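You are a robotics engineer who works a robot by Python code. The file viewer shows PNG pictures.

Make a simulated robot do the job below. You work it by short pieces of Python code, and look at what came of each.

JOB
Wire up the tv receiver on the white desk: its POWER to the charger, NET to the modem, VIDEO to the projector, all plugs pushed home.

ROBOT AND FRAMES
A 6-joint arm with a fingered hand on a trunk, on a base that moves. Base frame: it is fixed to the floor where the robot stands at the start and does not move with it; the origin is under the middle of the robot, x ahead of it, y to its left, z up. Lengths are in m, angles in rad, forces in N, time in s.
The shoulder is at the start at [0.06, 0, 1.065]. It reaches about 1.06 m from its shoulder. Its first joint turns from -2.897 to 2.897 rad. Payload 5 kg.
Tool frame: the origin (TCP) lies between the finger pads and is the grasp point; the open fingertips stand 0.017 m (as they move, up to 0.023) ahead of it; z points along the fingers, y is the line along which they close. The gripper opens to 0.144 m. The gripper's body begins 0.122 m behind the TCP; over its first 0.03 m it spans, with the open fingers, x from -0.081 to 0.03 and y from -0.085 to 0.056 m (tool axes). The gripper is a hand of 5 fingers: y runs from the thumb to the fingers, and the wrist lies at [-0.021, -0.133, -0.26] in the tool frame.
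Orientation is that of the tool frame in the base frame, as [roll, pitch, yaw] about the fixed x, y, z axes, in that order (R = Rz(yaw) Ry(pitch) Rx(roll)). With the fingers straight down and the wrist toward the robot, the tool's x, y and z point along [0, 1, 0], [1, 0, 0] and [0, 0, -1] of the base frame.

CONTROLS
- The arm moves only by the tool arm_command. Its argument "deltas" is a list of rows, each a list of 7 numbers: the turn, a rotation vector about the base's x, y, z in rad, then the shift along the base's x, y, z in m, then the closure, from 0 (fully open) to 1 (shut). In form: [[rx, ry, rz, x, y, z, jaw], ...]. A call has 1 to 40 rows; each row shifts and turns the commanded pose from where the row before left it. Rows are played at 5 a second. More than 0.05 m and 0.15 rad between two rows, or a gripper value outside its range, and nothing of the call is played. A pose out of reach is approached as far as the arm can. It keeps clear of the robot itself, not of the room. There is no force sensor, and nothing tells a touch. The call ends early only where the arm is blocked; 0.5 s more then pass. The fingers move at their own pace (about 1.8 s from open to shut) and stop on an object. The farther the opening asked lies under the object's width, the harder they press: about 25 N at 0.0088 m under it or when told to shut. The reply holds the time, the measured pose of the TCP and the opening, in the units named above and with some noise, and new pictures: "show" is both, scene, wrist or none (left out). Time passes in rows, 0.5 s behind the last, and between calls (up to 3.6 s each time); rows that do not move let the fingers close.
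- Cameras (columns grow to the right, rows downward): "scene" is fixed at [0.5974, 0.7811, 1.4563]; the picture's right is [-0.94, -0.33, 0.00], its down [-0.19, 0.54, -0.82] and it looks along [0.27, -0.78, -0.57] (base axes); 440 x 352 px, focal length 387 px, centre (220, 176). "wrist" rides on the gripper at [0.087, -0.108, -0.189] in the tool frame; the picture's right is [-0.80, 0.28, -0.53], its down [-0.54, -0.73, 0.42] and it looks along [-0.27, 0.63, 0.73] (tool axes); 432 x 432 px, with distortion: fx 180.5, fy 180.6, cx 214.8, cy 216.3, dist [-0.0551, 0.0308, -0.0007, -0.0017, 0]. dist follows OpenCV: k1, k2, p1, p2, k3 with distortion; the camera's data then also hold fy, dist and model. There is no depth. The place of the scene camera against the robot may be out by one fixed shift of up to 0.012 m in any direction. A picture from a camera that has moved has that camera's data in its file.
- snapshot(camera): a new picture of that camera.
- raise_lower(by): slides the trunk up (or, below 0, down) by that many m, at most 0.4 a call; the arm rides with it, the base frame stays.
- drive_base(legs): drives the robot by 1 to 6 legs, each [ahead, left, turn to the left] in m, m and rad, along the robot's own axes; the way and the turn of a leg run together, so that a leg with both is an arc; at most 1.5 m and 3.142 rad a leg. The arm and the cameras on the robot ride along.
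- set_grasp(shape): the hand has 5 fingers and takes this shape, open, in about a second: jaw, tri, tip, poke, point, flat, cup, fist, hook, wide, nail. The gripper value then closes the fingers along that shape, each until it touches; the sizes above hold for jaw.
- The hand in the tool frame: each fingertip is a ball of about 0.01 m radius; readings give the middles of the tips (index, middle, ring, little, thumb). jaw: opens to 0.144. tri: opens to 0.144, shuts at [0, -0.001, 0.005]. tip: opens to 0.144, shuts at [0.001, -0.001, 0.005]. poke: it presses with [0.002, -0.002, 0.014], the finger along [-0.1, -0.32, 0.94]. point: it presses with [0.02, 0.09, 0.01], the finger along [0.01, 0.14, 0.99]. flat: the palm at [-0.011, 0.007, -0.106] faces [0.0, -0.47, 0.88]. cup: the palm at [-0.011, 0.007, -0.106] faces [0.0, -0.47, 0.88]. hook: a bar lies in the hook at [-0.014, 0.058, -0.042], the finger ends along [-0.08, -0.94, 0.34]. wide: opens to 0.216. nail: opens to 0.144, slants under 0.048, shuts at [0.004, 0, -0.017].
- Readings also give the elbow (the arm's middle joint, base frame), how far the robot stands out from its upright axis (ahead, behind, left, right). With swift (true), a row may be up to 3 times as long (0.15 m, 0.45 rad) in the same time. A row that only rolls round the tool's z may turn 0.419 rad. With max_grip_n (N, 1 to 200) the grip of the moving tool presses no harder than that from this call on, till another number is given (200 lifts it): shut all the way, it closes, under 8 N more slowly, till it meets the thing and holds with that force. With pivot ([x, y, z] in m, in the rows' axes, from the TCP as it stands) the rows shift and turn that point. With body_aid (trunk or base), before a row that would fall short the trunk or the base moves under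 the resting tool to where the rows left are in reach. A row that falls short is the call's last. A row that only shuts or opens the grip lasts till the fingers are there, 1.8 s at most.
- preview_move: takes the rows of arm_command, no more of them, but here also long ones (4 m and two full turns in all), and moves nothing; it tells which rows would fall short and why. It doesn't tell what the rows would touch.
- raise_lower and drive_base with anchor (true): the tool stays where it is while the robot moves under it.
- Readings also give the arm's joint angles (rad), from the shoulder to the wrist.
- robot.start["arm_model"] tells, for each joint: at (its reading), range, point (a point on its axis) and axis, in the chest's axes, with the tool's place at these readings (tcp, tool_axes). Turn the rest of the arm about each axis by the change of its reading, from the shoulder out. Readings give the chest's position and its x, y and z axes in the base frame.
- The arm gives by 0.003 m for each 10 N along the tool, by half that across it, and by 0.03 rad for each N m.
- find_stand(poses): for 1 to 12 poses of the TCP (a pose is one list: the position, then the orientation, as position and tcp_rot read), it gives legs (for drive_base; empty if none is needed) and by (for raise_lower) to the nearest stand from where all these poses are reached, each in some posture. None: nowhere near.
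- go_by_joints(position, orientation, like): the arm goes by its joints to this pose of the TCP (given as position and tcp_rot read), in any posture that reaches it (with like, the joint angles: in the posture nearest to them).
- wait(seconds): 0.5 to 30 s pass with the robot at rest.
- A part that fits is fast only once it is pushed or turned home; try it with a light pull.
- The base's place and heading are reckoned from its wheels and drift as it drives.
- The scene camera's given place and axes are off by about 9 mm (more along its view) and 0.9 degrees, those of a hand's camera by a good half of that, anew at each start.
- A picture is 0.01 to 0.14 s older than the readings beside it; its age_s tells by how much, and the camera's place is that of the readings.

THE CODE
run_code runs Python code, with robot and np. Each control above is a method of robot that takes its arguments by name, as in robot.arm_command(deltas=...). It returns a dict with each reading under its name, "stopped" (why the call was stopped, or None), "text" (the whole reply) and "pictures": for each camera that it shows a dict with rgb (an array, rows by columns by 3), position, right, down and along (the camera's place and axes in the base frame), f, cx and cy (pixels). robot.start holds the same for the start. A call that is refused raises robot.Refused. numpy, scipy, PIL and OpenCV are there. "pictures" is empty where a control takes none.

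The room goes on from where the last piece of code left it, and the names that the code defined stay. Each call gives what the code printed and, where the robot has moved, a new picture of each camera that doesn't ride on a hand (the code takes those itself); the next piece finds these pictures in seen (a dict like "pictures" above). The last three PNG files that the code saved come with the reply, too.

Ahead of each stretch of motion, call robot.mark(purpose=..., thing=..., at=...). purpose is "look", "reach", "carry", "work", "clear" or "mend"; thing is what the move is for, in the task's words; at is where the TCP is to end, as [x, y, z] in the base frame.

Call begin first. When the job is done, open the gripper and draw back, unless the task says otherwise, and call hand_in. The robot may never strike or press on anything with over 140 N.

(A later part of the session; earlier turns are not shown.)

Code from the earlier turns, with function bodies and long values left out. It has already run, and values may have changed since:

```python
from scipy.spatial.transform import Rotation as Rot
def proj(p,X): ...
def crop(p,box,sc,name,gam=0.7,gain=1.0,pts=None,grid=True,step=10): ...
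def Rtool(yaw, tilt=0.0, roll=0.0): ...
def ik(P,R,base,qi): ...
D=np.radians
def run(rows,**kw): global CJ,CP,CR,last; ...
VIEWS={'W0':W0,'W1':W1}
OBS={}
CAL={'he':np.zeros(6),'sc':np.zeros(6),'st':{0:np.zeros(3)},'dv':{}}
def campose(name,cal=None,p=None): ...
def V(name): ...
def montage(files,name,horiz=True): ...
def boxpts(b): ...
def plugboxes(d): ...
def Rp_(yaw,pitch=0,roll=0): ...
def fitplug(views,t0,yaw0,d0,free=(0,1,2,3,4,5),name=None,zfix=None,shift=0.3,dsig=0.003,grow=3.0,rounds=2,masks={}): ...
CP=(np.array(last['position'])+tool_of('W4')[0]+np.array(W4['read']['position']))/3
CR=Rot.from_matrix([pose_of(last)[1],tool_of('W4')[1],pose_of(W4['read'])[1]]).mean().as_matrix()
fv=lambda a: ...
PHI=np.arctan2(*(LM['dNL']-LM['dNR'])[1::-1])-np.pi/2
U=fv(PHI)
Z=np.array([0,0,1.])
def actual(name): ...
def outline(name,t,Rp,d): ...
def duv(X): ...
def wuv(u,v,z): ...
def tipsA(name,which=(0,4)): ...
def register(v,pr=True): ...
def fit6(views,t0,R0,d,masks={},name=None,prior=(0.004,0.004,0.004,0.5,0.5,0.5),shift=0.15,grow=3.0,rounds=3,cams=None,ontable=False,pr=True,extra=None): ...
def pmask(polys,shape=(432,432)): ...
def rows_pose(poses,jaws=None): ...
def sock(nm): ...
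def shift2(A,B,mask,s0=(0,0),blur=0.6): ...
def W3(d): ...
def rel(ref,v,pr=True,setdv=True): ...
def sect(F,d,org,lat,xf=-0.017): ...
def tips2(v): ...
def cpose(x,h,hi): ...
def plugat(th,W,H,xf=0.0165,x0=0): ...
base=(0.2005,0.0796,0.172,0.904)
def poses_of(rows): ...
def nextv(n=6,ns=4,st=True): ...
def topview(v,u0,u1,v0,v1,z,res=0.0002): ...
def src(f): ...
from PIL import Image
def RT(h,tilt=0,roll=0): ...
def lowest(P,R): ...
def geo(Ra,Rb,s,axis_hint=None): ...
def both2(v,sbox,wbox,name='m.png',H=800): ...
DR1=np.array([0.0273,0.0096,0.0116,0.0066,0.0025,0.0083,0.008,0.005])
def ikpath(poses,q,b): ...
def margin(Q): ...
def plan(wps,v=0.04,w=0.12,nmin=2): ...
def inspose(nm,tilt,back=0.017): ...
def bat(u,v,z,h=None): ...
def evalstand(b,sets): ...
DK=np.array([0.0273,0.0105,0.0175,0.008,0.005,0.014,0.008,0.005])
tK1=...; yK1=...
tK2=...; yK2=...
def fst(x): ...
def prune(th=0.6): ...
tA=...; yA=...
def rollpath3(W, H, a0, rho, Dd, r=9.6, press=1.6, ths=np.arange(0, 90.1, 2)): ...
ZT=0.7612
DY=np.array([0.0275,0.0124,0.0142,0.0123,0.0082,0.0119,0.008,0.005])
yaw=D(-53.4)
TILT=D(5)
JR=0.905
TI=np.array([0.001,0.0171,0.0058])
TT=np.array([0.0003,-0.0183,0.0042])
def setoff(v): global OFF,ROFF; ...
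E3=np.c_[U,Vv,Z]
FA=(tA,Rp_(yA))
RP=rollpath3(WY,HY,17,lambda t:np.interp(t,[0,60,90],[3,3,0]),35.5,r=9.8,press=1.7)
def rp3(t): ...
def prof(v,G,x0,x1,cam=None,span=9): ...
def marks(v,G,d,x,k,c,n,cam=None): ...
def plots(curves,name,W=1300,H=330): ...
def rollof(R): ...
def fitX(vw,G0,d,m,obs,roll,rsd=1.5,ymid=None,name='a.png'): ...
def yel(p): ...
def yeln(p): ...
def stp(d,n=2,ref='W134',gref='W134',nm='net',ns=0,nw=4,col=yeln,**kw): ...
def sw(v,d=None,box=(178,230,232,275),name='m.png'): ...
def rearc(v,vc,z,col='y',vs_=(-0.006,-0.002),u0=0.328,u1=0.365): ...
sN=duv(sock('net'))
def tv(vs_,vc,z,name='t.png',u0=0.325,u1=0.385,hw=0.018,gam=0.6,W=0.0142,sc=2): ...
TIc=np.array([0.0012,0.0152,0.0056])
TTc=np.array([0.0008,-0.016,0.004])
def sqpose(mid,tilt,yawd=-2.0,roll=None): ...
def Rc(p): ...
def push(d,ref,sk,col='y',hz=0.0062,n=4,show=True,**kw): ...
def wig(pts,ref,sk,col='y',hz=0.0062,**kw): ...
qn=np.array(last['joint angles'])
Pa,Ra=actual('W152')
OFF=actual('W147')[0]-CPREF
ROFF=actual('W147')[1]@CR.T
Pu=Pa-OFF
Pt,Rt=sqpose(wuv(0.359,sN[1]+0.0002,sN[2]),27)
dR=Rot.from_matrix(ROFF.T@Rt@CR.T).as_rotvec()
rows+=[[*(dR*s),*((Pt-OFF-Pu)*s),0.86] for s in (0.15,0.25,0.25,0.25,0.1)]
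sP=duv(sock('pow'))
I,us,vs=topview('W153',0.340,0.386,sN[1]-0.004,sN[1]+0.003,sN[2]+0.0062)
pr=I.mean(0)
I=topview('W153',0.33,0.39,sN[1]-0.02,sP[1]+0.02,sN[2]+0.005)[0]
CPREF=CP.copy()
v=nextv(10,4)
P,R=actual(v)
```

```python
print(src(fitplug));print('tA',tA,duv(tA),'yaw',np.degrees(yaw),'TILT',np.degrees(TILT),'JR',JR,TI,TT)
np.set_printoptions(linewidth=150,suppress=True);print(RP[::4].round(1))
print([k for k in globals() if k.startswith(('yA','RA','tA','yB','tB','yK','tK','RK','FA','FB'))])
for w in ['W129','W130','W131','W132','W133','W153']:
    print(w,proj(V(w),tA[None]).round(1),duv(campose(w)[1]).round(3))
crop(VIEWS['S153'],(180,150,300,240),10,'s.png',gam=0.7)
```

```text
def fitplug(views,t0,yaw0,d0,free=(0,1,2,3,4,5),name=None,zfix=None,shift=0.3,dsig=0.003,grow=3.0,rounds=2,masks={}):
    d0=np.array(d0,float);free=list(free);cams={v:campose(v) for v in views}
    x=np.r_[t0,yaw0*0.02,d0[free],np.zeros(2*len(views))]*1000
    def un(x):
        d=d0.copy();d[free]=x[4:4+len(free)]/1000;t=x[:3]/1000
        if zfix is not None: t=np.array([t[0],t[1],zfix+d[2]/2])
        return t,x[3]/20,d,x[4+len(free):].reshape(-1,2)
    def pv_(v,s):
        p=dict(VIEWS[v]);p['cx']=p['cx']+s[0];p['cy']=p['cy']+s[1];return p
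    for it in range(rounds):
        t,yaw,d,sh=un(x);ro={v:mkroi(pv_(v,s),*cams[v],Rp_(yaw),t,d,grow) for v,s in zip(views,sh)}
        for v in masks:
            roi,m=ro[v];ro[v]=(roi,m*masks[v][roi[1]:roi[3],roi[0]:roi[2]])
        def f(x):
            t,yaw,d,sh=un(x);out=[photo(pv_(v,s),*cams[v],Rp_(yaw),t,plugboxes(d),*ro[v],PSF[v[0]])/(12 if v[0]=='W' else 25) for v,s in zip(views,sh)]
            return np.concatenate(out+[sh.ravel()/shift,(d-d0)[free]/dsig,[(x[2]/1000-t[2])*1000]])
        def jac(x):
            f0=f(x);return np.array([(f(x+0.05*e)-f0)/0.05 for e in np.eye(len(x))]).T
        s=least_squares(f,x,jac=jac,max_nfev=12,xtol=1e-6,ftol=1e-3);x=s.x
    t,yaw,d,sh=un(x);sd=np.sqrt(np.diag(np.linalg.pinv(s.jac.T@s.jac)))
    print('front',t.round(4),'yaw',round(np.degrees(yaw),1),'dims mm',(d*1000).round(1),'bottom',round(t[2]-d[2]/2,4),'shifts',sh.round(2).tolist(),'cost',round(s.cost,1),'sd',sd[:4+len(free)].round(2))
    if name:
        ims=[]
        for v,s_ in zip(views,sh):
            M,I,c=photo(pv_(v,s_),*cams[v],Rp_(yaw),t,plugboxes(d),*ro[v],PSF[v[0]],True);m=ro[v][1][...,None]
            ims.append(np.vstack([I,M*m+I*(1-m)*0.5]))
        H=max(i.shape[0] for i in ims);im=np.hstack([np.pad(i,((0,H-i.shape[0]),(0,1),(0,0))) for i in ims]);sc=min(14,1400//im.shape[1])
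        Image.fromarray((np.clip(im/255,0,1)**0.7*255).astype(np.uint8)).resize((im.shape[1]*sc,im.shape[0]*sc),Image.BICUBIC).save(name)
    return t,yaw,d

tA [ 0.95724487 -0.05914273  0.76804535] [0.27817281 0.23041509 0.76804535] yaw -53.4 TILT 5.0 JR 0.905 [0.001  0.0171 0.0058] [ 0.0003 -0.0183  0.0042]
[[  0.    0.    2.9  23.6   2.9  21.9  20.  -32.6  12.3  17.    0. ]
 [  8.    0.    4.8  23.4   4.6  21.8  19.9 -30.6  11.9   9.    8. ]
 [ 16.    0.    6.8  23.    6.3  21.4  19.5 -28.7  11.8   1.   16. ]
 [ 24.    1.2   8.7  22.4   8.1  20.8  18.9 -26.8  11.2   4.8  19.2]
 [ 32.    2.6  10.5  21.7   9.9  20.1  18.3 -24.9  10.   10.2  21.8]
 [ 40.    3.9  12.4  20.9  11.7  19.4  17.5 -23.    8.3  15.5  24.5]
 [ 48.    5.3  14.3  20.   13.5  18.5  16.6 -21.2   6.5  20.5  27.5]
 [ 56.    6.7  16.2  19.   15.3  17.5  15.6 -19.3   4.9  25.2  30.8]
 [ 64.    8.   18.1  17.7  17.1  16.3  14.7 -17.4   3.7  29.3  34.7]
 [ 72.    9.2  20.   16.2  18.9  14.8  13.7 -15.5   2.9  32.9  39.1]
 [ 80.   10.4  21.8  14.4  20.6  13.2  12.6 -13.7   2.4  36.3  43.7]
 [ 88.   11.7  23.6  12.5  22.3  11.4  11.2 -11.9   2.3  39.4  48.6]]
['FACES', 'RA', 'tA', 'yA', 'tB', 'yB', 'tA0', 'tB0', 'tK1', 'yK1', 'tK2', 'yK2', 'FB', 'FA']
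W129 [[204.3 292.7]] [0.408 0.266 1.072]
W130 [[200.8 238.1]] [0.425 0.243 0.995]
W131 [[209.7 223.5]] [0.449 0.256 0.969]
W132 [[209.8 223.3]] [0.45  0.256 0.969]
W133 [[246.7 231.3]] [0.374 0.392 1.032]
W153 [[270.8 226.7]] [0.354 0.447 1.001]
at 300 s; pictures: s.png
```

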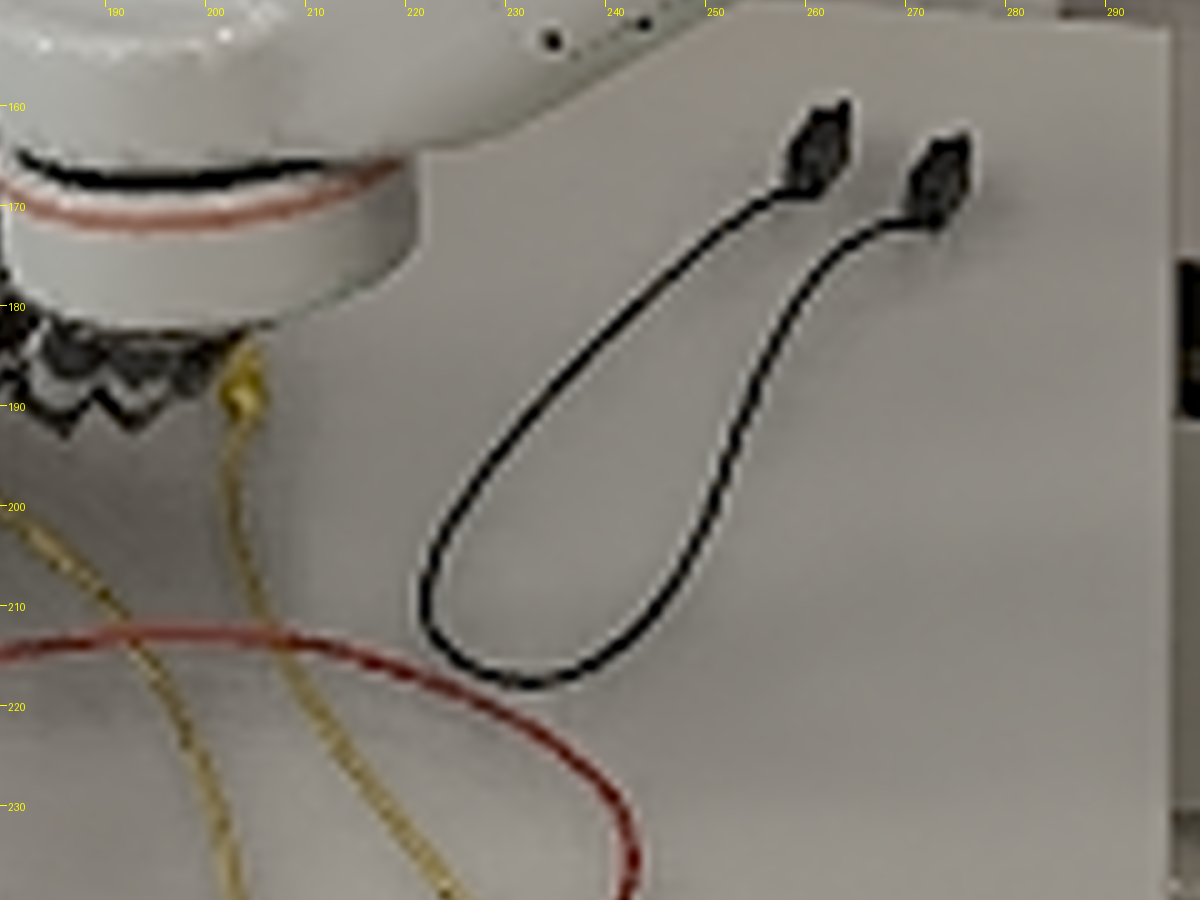

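```python
print(FA,np.degrees(yA))
for w in ['S129','S133','S146','S152']:
    crop(VIEWS[w],(190,172,220,202),14,w+'.png',gam=0.7,pts=proj(V(w),boxpts(plugboxes(DY)[1])@Rp_(yA).T+tA))
montage([w+'.png' for w in ['S129','S133','S146','S152']],'m.png')
mk=np.zeros((352,440),bool);mk[181:194,198:210]=True
for w in ['S133','S140','S146','S152']: print(w,shift2(yel(VIEWS['S129']),yel(VIEWS[w]),mk))
for tl_ in (5,12,18):
    Rg_=Rtool(yA,D(tl_),D(3));Pg_=tA-0.017*fv(yA)+Z*0.01;q_,e_=ik(Pg_,Rg_,base,qn);print('pick',tl_,q_.round(2),round(e_,4),margin(q_[None]))
sL=duv(sock('lan'))
for tl_,ro in ((12,0),(18,0),(18,-12),(27,-3)):
    Rg_=RT(0,tl_,ro);q_,e_=ik(wuv(0.36,sL[1],sL[2]),Rg_,base,qn);print('lan',tl_,ro,q_.round(2),round(e_,4),margin(q_[None]))
```

```text
(array([ 0.95724487, -0.05914273,  0.76804535]), array([[ 0.5882797 ,  0.80865752,  0.        ],
       [-0.80865752,  0.5882797 , -0.        ],
       [-0.        ,  0.        ,  1.        ]])) -53.96497436763619
S133 (array([-0.14, -0.38]), np.float64(0.978))
S140 (array([ 0.07, -0.13]), np.float64(0.993))
S146 (array([ 0.07, -0.12]), np.float64(0.993))
S152 (array([-0.01, -0.14]), np.float64(0.993))
pick 5 [ 0.22  0.7   0.    1.24 -1.09  2.02  1.89] 0.0 [2.64 1.36 1.2  1.77 0.84 1.11]
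pick 12 [ 0.18  0.65  0.    1.34 -1.1   1.91  2.07] 0.0 [2.68 1.41 1.23 1.76 0.95 0.93]
pick 18 [ 0.15  0.61  0.    1.41 -1.13  1.83  2.22] 0.0 [2.72 1.45 1.15 1.74 1.03 0.78]
lan 12 0 [-0.42  0.57  0.    1.43 -1.16  1.58  1.83] 0.0 [2.44 1.49 1.14 1.71 1.29 1.18]
lan 18 0 [-0.44  0.52  0.    1.54 -1.18  1.46  2.  ] 0.0 [2.43 1.54 1.03 1.68 1.4  1.  ]
lan 18 -12 [-0.51  0.61  0.    1.47 -1.41  1.66  1.98] 0.0 [2.36 1.45 1.09 1.46 1.2  1.02]
lan 27 -3 [-0.48  0.48  0.    1.67 -1.31  1.37  2.27] 0.0 [2.38 1.58 0.9  1.55 1.49 0.73]
at 300 s; pictures: m.png
```

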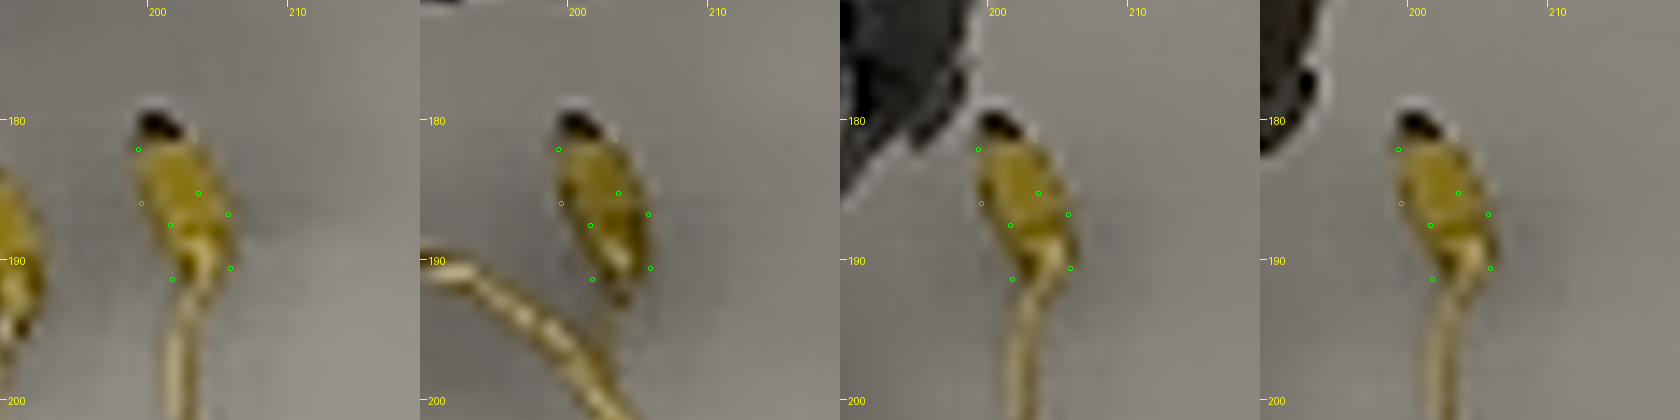

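```python
yaw=yA;l=fv(yaw+np.pi/2);TILT=D(14);piv=tA-0.017*fv(yaw)+l*0.0124/2;piv[2]=ZT
OFF=actual('W153')[0]-CPREF;ROFF=actual('W153')[1]@CR.T
Pg_,Rg_=cpose(2.9,34,32.2)
robot.mark(purpose='clear',thing='yellow NET plug',at=list(CP+Z*0.025))
run([[0,0,0,*W3(np.array([1.5,0.2,0.4])/1000),0.85]])
robot.mark(purpose='reach',thing='yellow plug for the modem',at=list(Pg_))
P1=CP+Z*0.024-U*0.006;Pm=(P1+Pg_)/2+Z*0.022
rows=plan([(P1,CR,0.85,0.015),(Pm,geo(CR,Rg_,0.55),0.88),(Pg_+Z*0.012,Rg_,JR),(Pg_,Rg_,JR,0.012)],v=0.03,w=0.13)
Q,E=ikpath(poses_of(rows),qn,base);print(len(rows),E.max(),margin(Q),min(lowest(P+OFF,R)[0] for P,R in poses_of(rows)))
run(rows,max_grip_n=8)
v=nextv(12,8);CAL['dv'][v]=CAL['dv']['W130'].copy();register(v);setoff(v);print(tips2(v))
crop(VIEWS[v],(170,200,260,290),10,'a.png',pts=outline(v,tA,Rp_(yA),DY));crop(VIEWS[v],(0,0,432,432),2.08,'b.png',step=50);montage(['a.png','b.png'],'m.png')
```

```text
t 300.9 stop None pos [1.0103 0.0616 0.7966] err mm [-0.3  1.  -0.2] rot err [-0.002  -0.0004  0.0038] open 0.0168
  idx [0.001, 0.0172, 0.0047] thumb [0.0013, -0.0195, 0.0038] q [-0.003, 0.304, 0.0, 1.909, -1.328, 0.937, 2.236] chest [0.3074, 0.0772, 0.9041]
15 6.245966223924231e-09 [2.71 1.45 0.66 1.55 0.87 0.79] 0.023
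t 304.3 stop None pos [ 0.9356 -0.0432  0.7986] err mm [ 0.1  0.1 -0. ] rot err [-0.0032 -0.001  -0.001 ] open 0.0144
  idx [0.001, 0.0161, 0.0047] thumb [-0.0002, -0.0182, 0.0037] q [0.155, 0.604, 0.0, 1.372, -1.168, 1.963, 2.075] chest [0.3077, 0.077, 0.9041]
W155 n 0 rms nan dv [ 0.4 -0.1  0.4  0.2  0.2  0.9] TCP [ 0.9384 -0.0479  0.8005] vs cmd [ 2.9 -4.6  1.9] [-0.0042 -0.0004 -0.0099]
OFF [ 2.  -5.1  1.9] [-0.0042 -0.0004 -0.0099]
[[-0.9, -31.9, 33.8], [-1.8, 3.5, 35.5]]
at 304 s; pictures: scene, m.png
```

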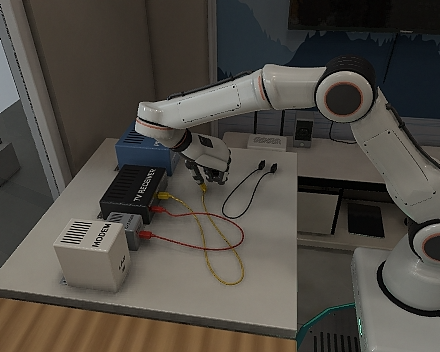

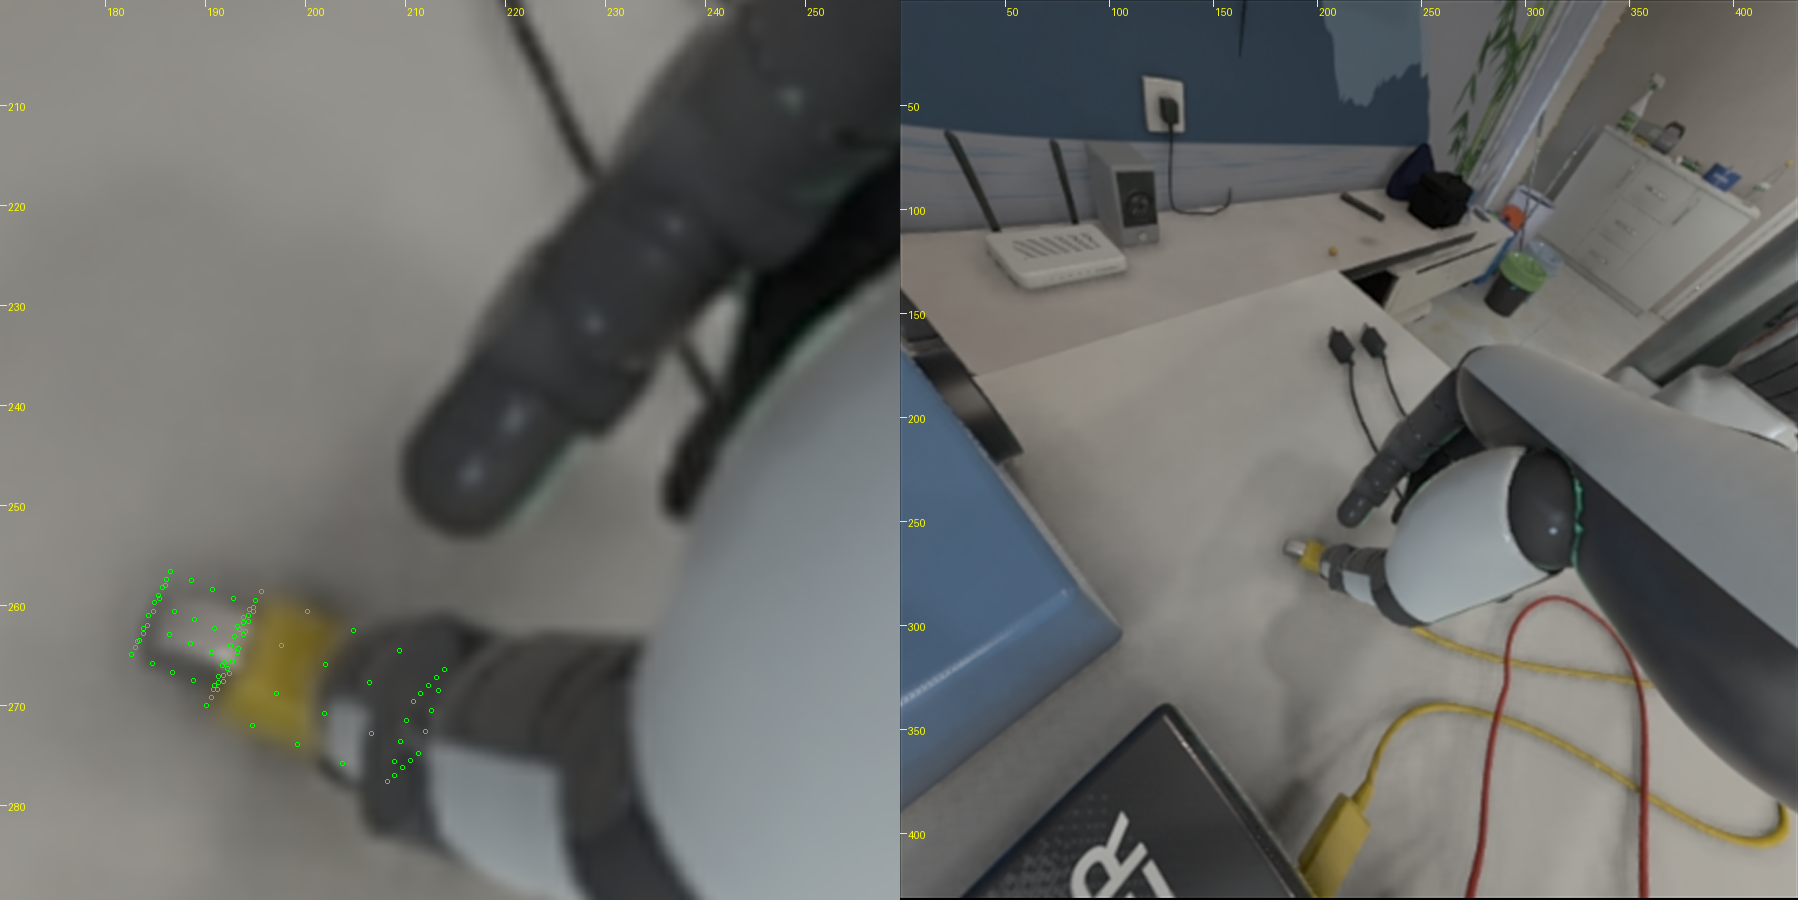

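```python
print(CAL['dv'].get('W130')*1000)
try: rel('W130','W155')
except Exception as e: print(e)
print(tips2('W155'))
mA=pmask([[(202,255),(240,255),(240,290),(198,290),(200,275),(201,268)]])
o=fit6(['W155'],tA,Rp_(yA),DY,masks={'W155':mA},name='f.png',ontable=True,shift=0.02,prior=(0.003,0.003,0.003,0.03,0.03,0.1))
print(((o[0]-tA)@np.c_[fv(yaw),l,Z]*1000).round(2))
crop(VIEWS['W155'],(175,245,225,285),14,'a.png',pts=outline('W155',tA,Rp_(yA),DY));crop(VIEWS['S155'],(185,165,225,195),19,'b.png',pts=np.vstack([proj(V('S155'),tipsA('W155')),proj(V('S155'),boxpts(plugboxes(DY)[1])@Rp_(yA).T+tA)]));montage(['a.png','b.png'],'m.png')
```

```text
[ 0.434739   -0.13555299  0.35618782  0.22176857  0.23418589  0.86194847]
W130 -> W155 n 78 near 0 chi 2.29 dTCP [-37.25 -22.1   -1.  ] drot [-144.8  -75.9  -16.1] sd [1.33 2.52 1.86]
[[3.6, -34.9, 31.5], [2.6, 0.5, 33.3]]
front [ 0.9585 -0.0624  0.7686] roll -3.8 pitch-up -0.0 yaw -52.0 shifts [[0.0, 0.0]] cost 104.5 sd mm [0.13 0.29 0.33] deg [1.1 1.  0.9]
[ 3.33 -0.92  0.6 ]
at 304 s; pictures: f.png, m.png
```

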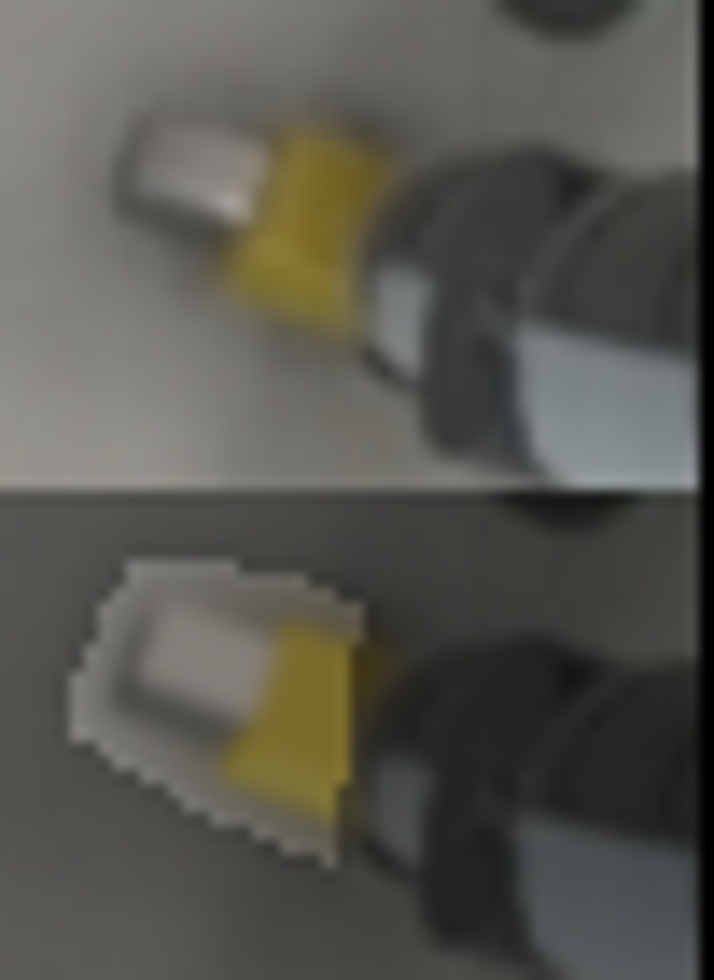

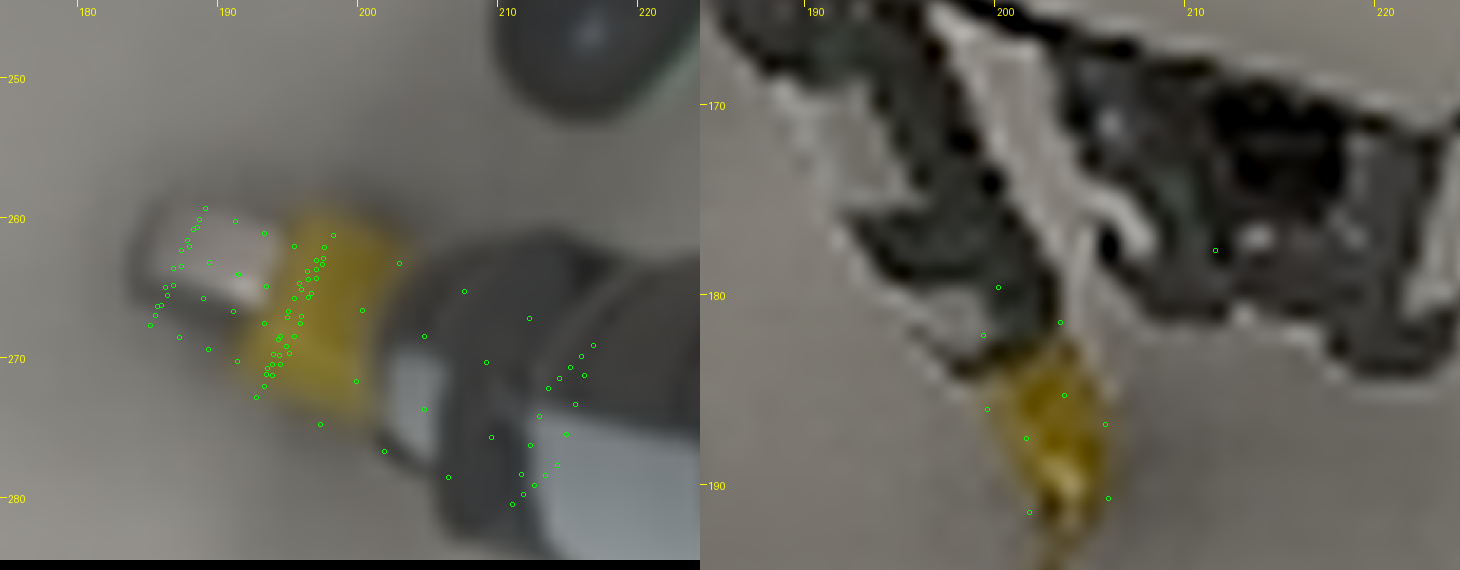

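```python
for w in ['W130','W131','W132']: print(w,(CAL['dv'][w]*1000).round(2),[k for k in OBS if w in OBS[k]])
CAL['dv']['W155']=CAL['dv']['W130'].copy()
o=fit6(['W155'],tA,Rp_(yA),DY,masks={'W155':mA},name='f.png',ontable=True,shift=0.02,prior=(0.003,0.003,0.003,0.005,0.005,0.05))
print(((o[0]-tA)@np.c_[fv(yaw),l,Z]*1000).round(2),tips2('W155'))
pts=np.array([wuv(0.378,0.244,0.827),wuv(0.378,0.198,0.862),wuv(0,0,ZT),wuv(0.378,0.244,ZT)]+list(boxpts(plugboxes(DY)[1])@Rp_(PHI,0,D(-90)).T+sock('net')))
crop(VIEWS['W155'],(85,285,245,432),6,'a.png',pts=proj(V('W155'),pts),gam=0.55)
crop(VIEWS['W155'],(190,115,250,185),12.6,'b.png',pts=np.vstack([proj(V('W155'),pts),outline('W155',tK1,Rp_(yK1),DK)[::4],outline('W155',tK2,Rp_(yK2),DK)[::4]]));montage(['a.png','b.png'],'m.png')
```

```text
W130 [ 0.43 -0.14  0.36  0.22  0.23  0.86] ['recD', 'recF', 'recG', 'recH', 'prjH']
W131 [ 0.57  0.92  0.84 -0.6  -0.36  0.02] ['recD', 'recE', 'prjC', 'recG', 'recH', 'prjH', 'prjI']
W132 [ 0.26  0.7   0.73 -0.5  -0.09  0.11] []
front [ 0.9574 -0.0573  0.7683] roll -0.2 pitch-up -0.0 yaw -50.8 shifts [[0.0, 0.0]] cost 106.8 sd mm [0.12 0.27 0.21] deg [0.3 0.3 0.8]
[-1.42  1.22  0.22] [[-0.9, -31.9, 33.8], [-1.8, 3.5, 35.5]]
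at 304 s; pictures: f.png, m.png
```

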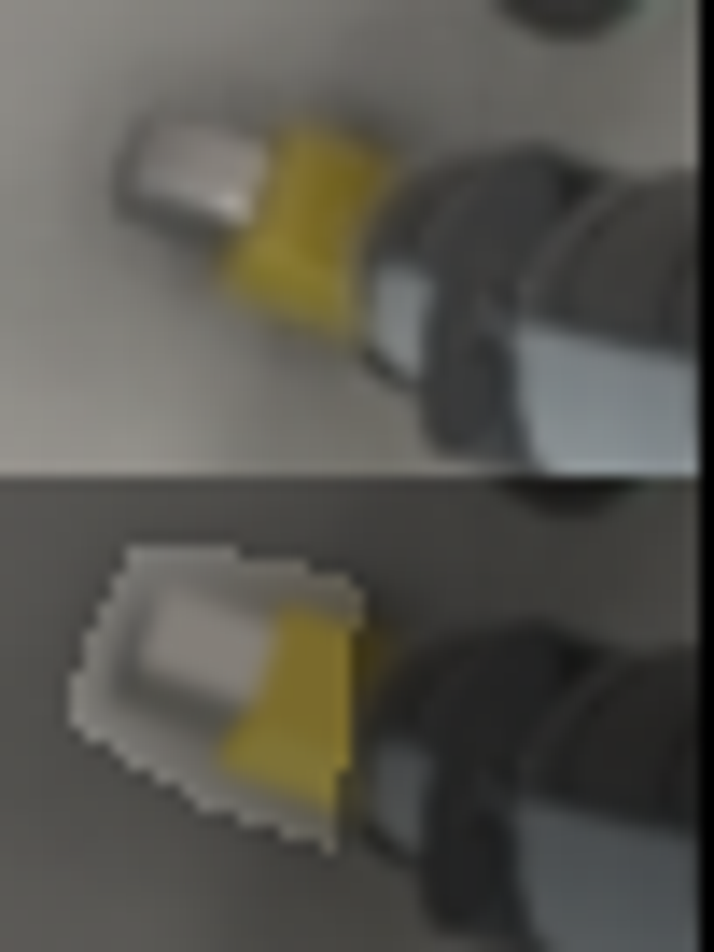

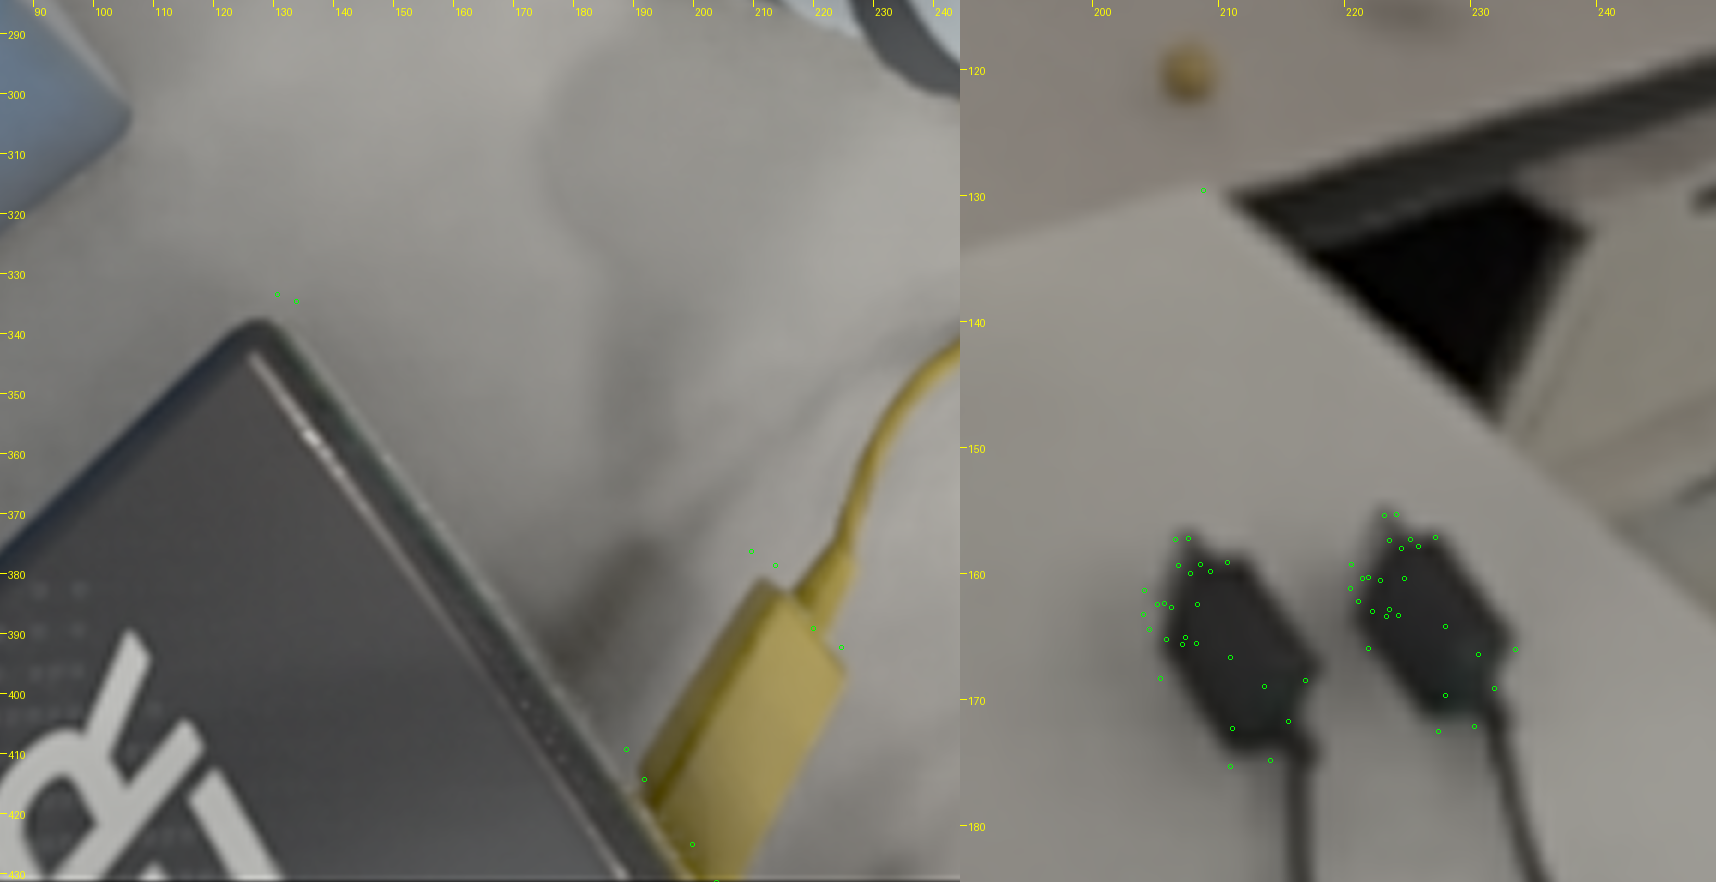

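```python
yaw=D(-52.5);l=fv(yaw+np.pi/2)
piv=tA-0.017*fv(yA)+fv(yA+np.pi/2)*(0.0062+0.0006)-fv(yA)*0.0012;piv[2]=ZT
setoff('W155');print(tips2('W155'))
RP=rollpath3(12.4,14.2,17,lambda t:np.interp(t,[0,60,90],[3,3,0]),35.5,r=9.8,press=1.7)
poses=[cpose(2.9,30,28.2),cpose(2.9,25.5,23.7),cpose(2.9,22.8,21.0)]+[cpose(*rp3(t_)) for t_ in (4,12,21,30,39,48,56,64,72,80,88)]+[cpose(22.8,10.6,10.6)]
print([lowest(P+OFF,R)[0] for P,R in poses[-2:]])
robot.mark(purpose='work',thing='roll the yellow plug onto its flat side',at=list(poses[-1][0]))
run(rows_pose(poses,[JR]*len(poses)))
v=nextv(12,8);CAL['dv'][v]=CAL['dv']['W155'].copy();print(tips2(v))
tF,RF=plugat(90,0.0124,0.0142,xf=0.017,x0=-0.003)
crop(VIEWS[v],(175,225,235,280),14,'a.png',pts=outline(v,tF,RF,DY));crop(VIEWS['S'+v[1:]],(180,165,225,200),22,'b.png');montage(['a.png','b.png'],'m.png')
```

```text
OFF [ 2.  -5.1  1.9] [-0.0042 -0.0004 -0.0099]
[[-0.5, -32.5, 33.8], [-0.5, 2.9, 35.5]]
[np.float64(0.002), np.float64(0.002)]
t 307.8 stop None pos [ 0.953  -0.0315  0.7775] err mm [1.  0.4 2.8] rot err [ 0.0015 -0.0041 -0.0047] open 0.0136
  idx [0.0018, 0.0182, 0.0058] thumb [0.0004, -0.0142, 0.0035] q [0.129, 0.698, 0.0, 1.285, -1.21, 2.009, 2.042] chest [0.3073, 0.077, 0.9042]
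[[1.1, -14.6, 12.6], [0.2, 20.8, 12.8]]
at 308 s; pictures: scene, m.png
```

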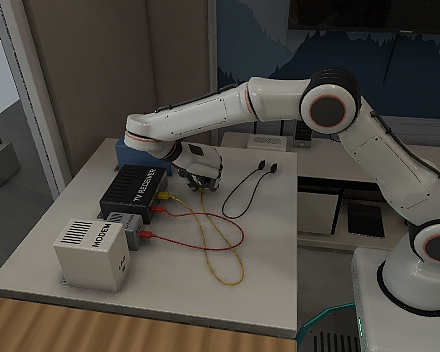

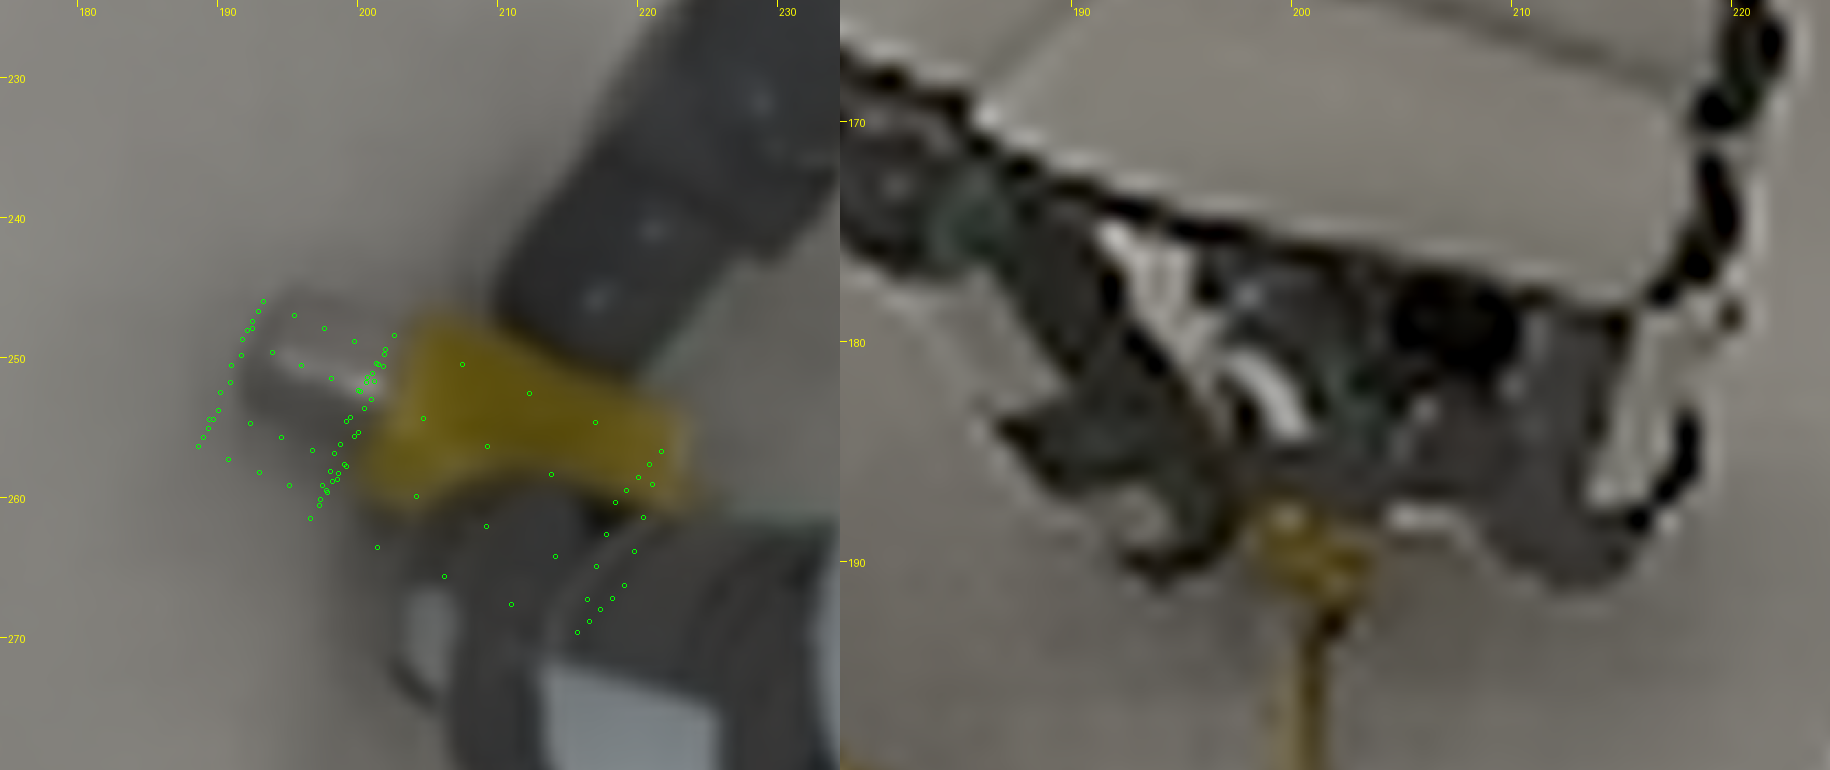

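```python
mA2=pmask([[(209,240),(240,240),(240,249),(219,251.5),(210,248)],[(204,261),(210,258),(216,259),(222,262),(240,262),(240,290),(200,290)]])
for th0 in (90,70):
    t0_,R0_=plugat(th0,0.0124,0.0142,xf=0.0145,x0=-0.006+0.002*(90-th0)/20)
    o=fit6(['W156'],t0_,R0_,DY,masks={'W156':mA2},name='f%d.png'%th0,ontable=True,shift=0.02,prior=(0.005,0.005,0.005,0.3,0.05,0.1))
    print(sect(o,DY,piv,l).tolist(),((o[0]-piv)@fv(yaw)*1000).round(1))
montage(['f90.png','f70.png'],'f.png')
crop(VIEWS['W131'],(175,225,235,280),14,'a.png');crop(VIEWS['W156'],(175,225,235,280),14,'b.png');montage(['a.png','b.png'],'m.png')
print(VIEWS['W131']['read']['fingertips'][0],VIEWS['W131']['read']['fingertips'][4],tipsA('W156')@np.c_[l,Z]*1000-np.array([piv@l,ZT])*1000)
```

```text
front [ 0.962  -0.0524  0.7696] roll -82.4 pitch-up 2.9 yaw -51.7 shifts [[-0.0, 0.0]] cost 183.7 sd mm [0.23 0.49 0.39] deg [2.3 1.1 1.7]
[[-7.5, 12.7], [-5.9, 0.5], [8.2, 2.3], [6.6, 14.6]] 15.5
front [ 0.962  -0.0523  0.7695] roll -80.8 pitch-up 2.3 yaw -51.6 shifts [[0.0, 0.0]] cost 183.7 sd mm [0.23 0.34 0.5 ] deg [2.2 1.3 1.5]
[[-7.6, 12.6], [-5.6, 0.4], [8.4, 2.6], [6.4, 14.9]] 15.5
[0.0012, 0.0168, 0.0059] [-0.0002, -0.0176, 0.0031] [[-15.71629734  12.83515263]
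 [ 16.73828932  13.64113682]]
at 308 s; pictures: f.png, m.png
```

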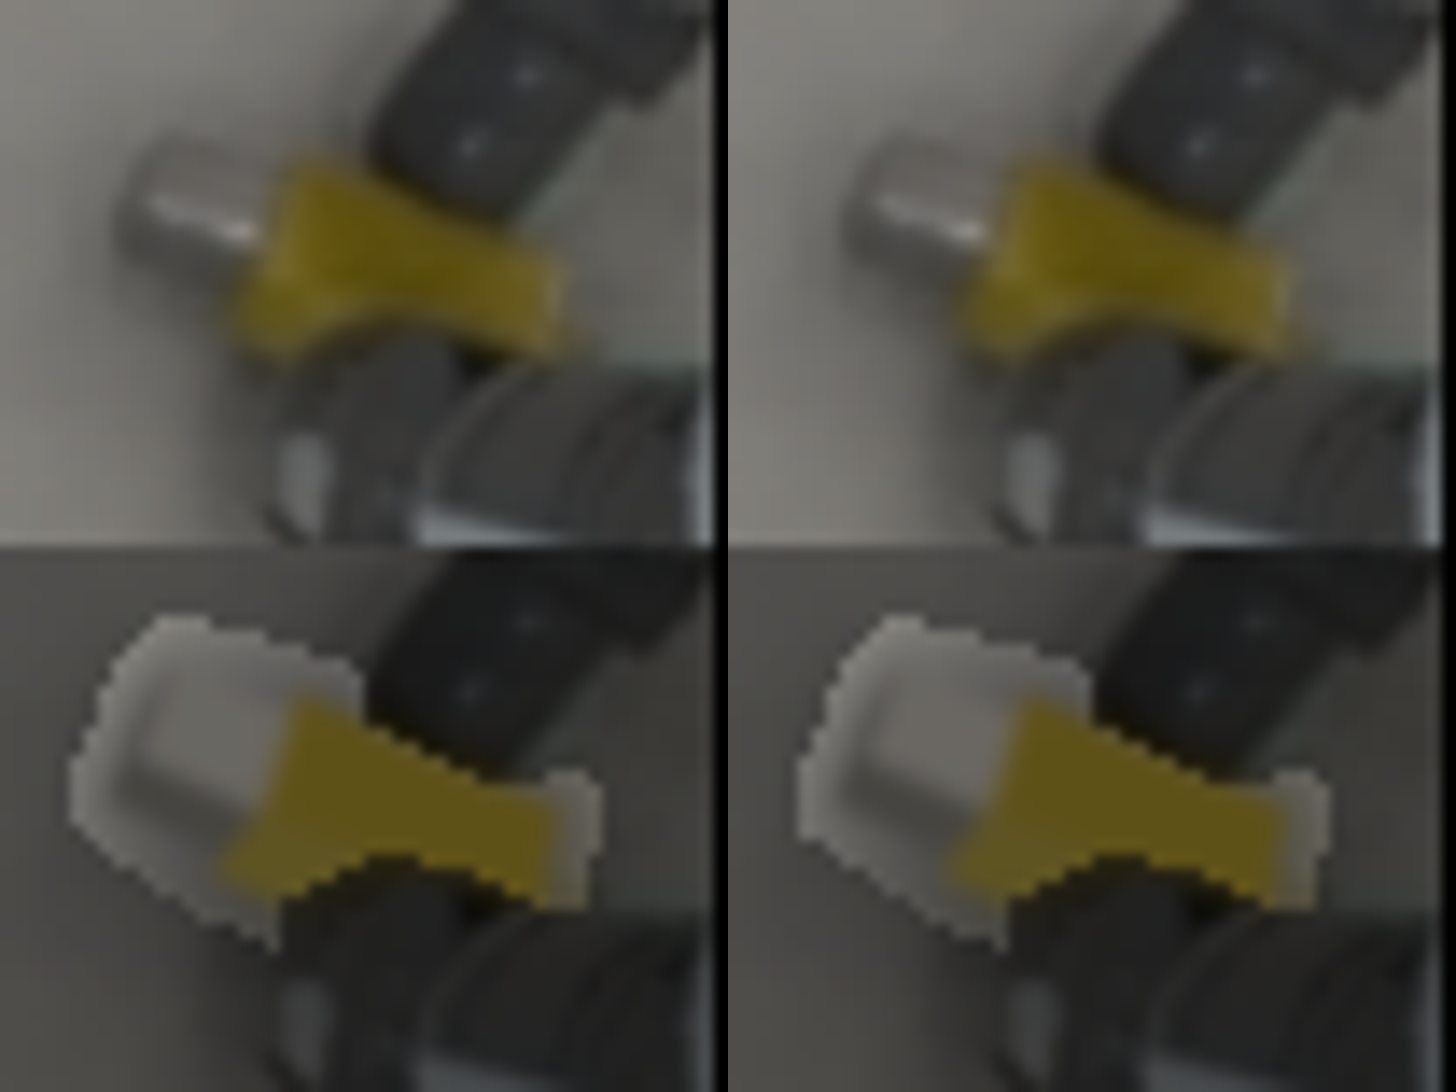

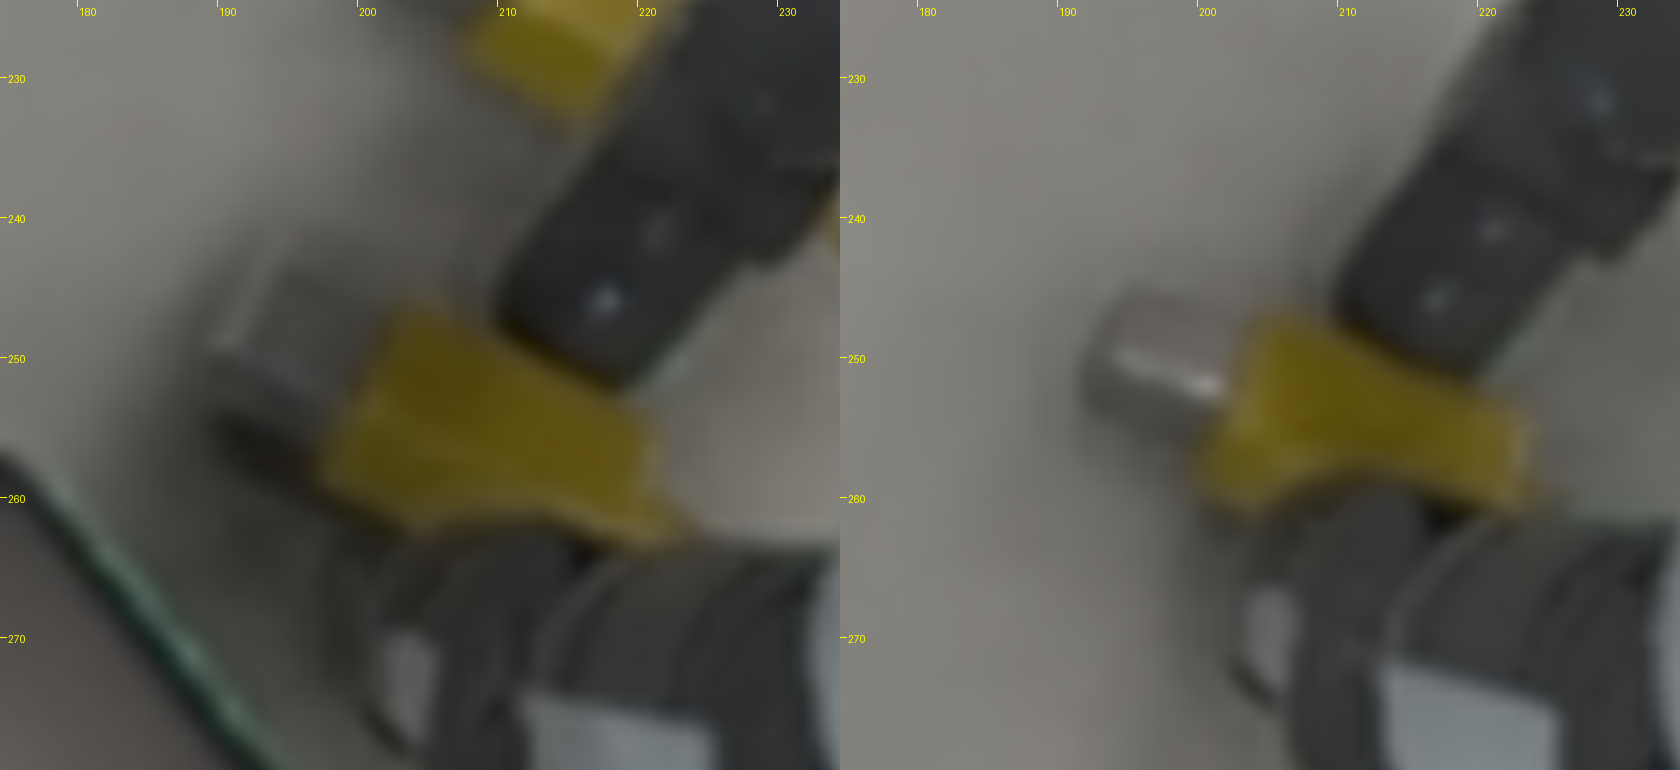

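```python
robot.mark(purpose='reach',thing='pinch the yellow plug for the modem',at=list(CP+Z*0.0016))
dd=Z*0.0017-l*0.0016-fv(yaw)*0.0018
run([[0,0,0,*dd,JR],[0,0,0,0,0,0,JR],[0,0,0,0,0,0,1.0]],max_grip_n=8)
v=nextv(12,8);CAL['dv'][v]=CAL['dv']['W155'].copy();print(tips2(v),tipsA(v)@np.c_[l,Z]*1000-np.array([piv@l,ZT])*1000)
o2=fit6([v],o[0],o[1],DY,masks={v:mA2},name='f.png',ontable=False,shift=0.02,prior=(0.003,0.001,0.003,0.3,0.05,0.1))
print(sect(o2,DY,piv,l).tolist(),((o2[0]-piv)@fv(yaw)*1000).round(1))
crop(VIEWS['W132'],(175,225,235,280),14,'a.png');crop(VIEWS[v],(175,225,235,280),14,'b.png');montage(['a.png','b.png'],'m.png')
```

```text
t 309.2 stop None pos [ 0.9502 -0.031   0.7772] err mm [0.5 0.5 0.8] rot err [-0.0013 -0.0038 -0.0062] open 0.0129
  idx [0.0014, 0.0151, 0.0058] thumb [0.0007, -0.0146, 0.0043] q [0.127, 0.689, 0.0, 1.297, -1.208, 2.004, 2.049] chest [0.3078, 0.077, 0.9041]
[[-0.9, -15.7, 13.2], [-1.8, 19.8, 13.4]] [[-13.6795558   13.26492889]
 [ 16.05097811  13.56416539]]
front [ 0.9603 -0.0512  0.7672] roll -75.2 pitch-up 2.8 yaw -54.4 shifts [[-0.0, 0.0]] cost 269.8 sd mm [0.23 0.82 0.69] deg [1.4 1.1 1.4]
[[-7.9, 9.4], [-4.7, -2.6], [9.0, 1.0], [5.9, 13.0]] 13.6
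at 309 s; pictures: scene, f.png, m.png
```

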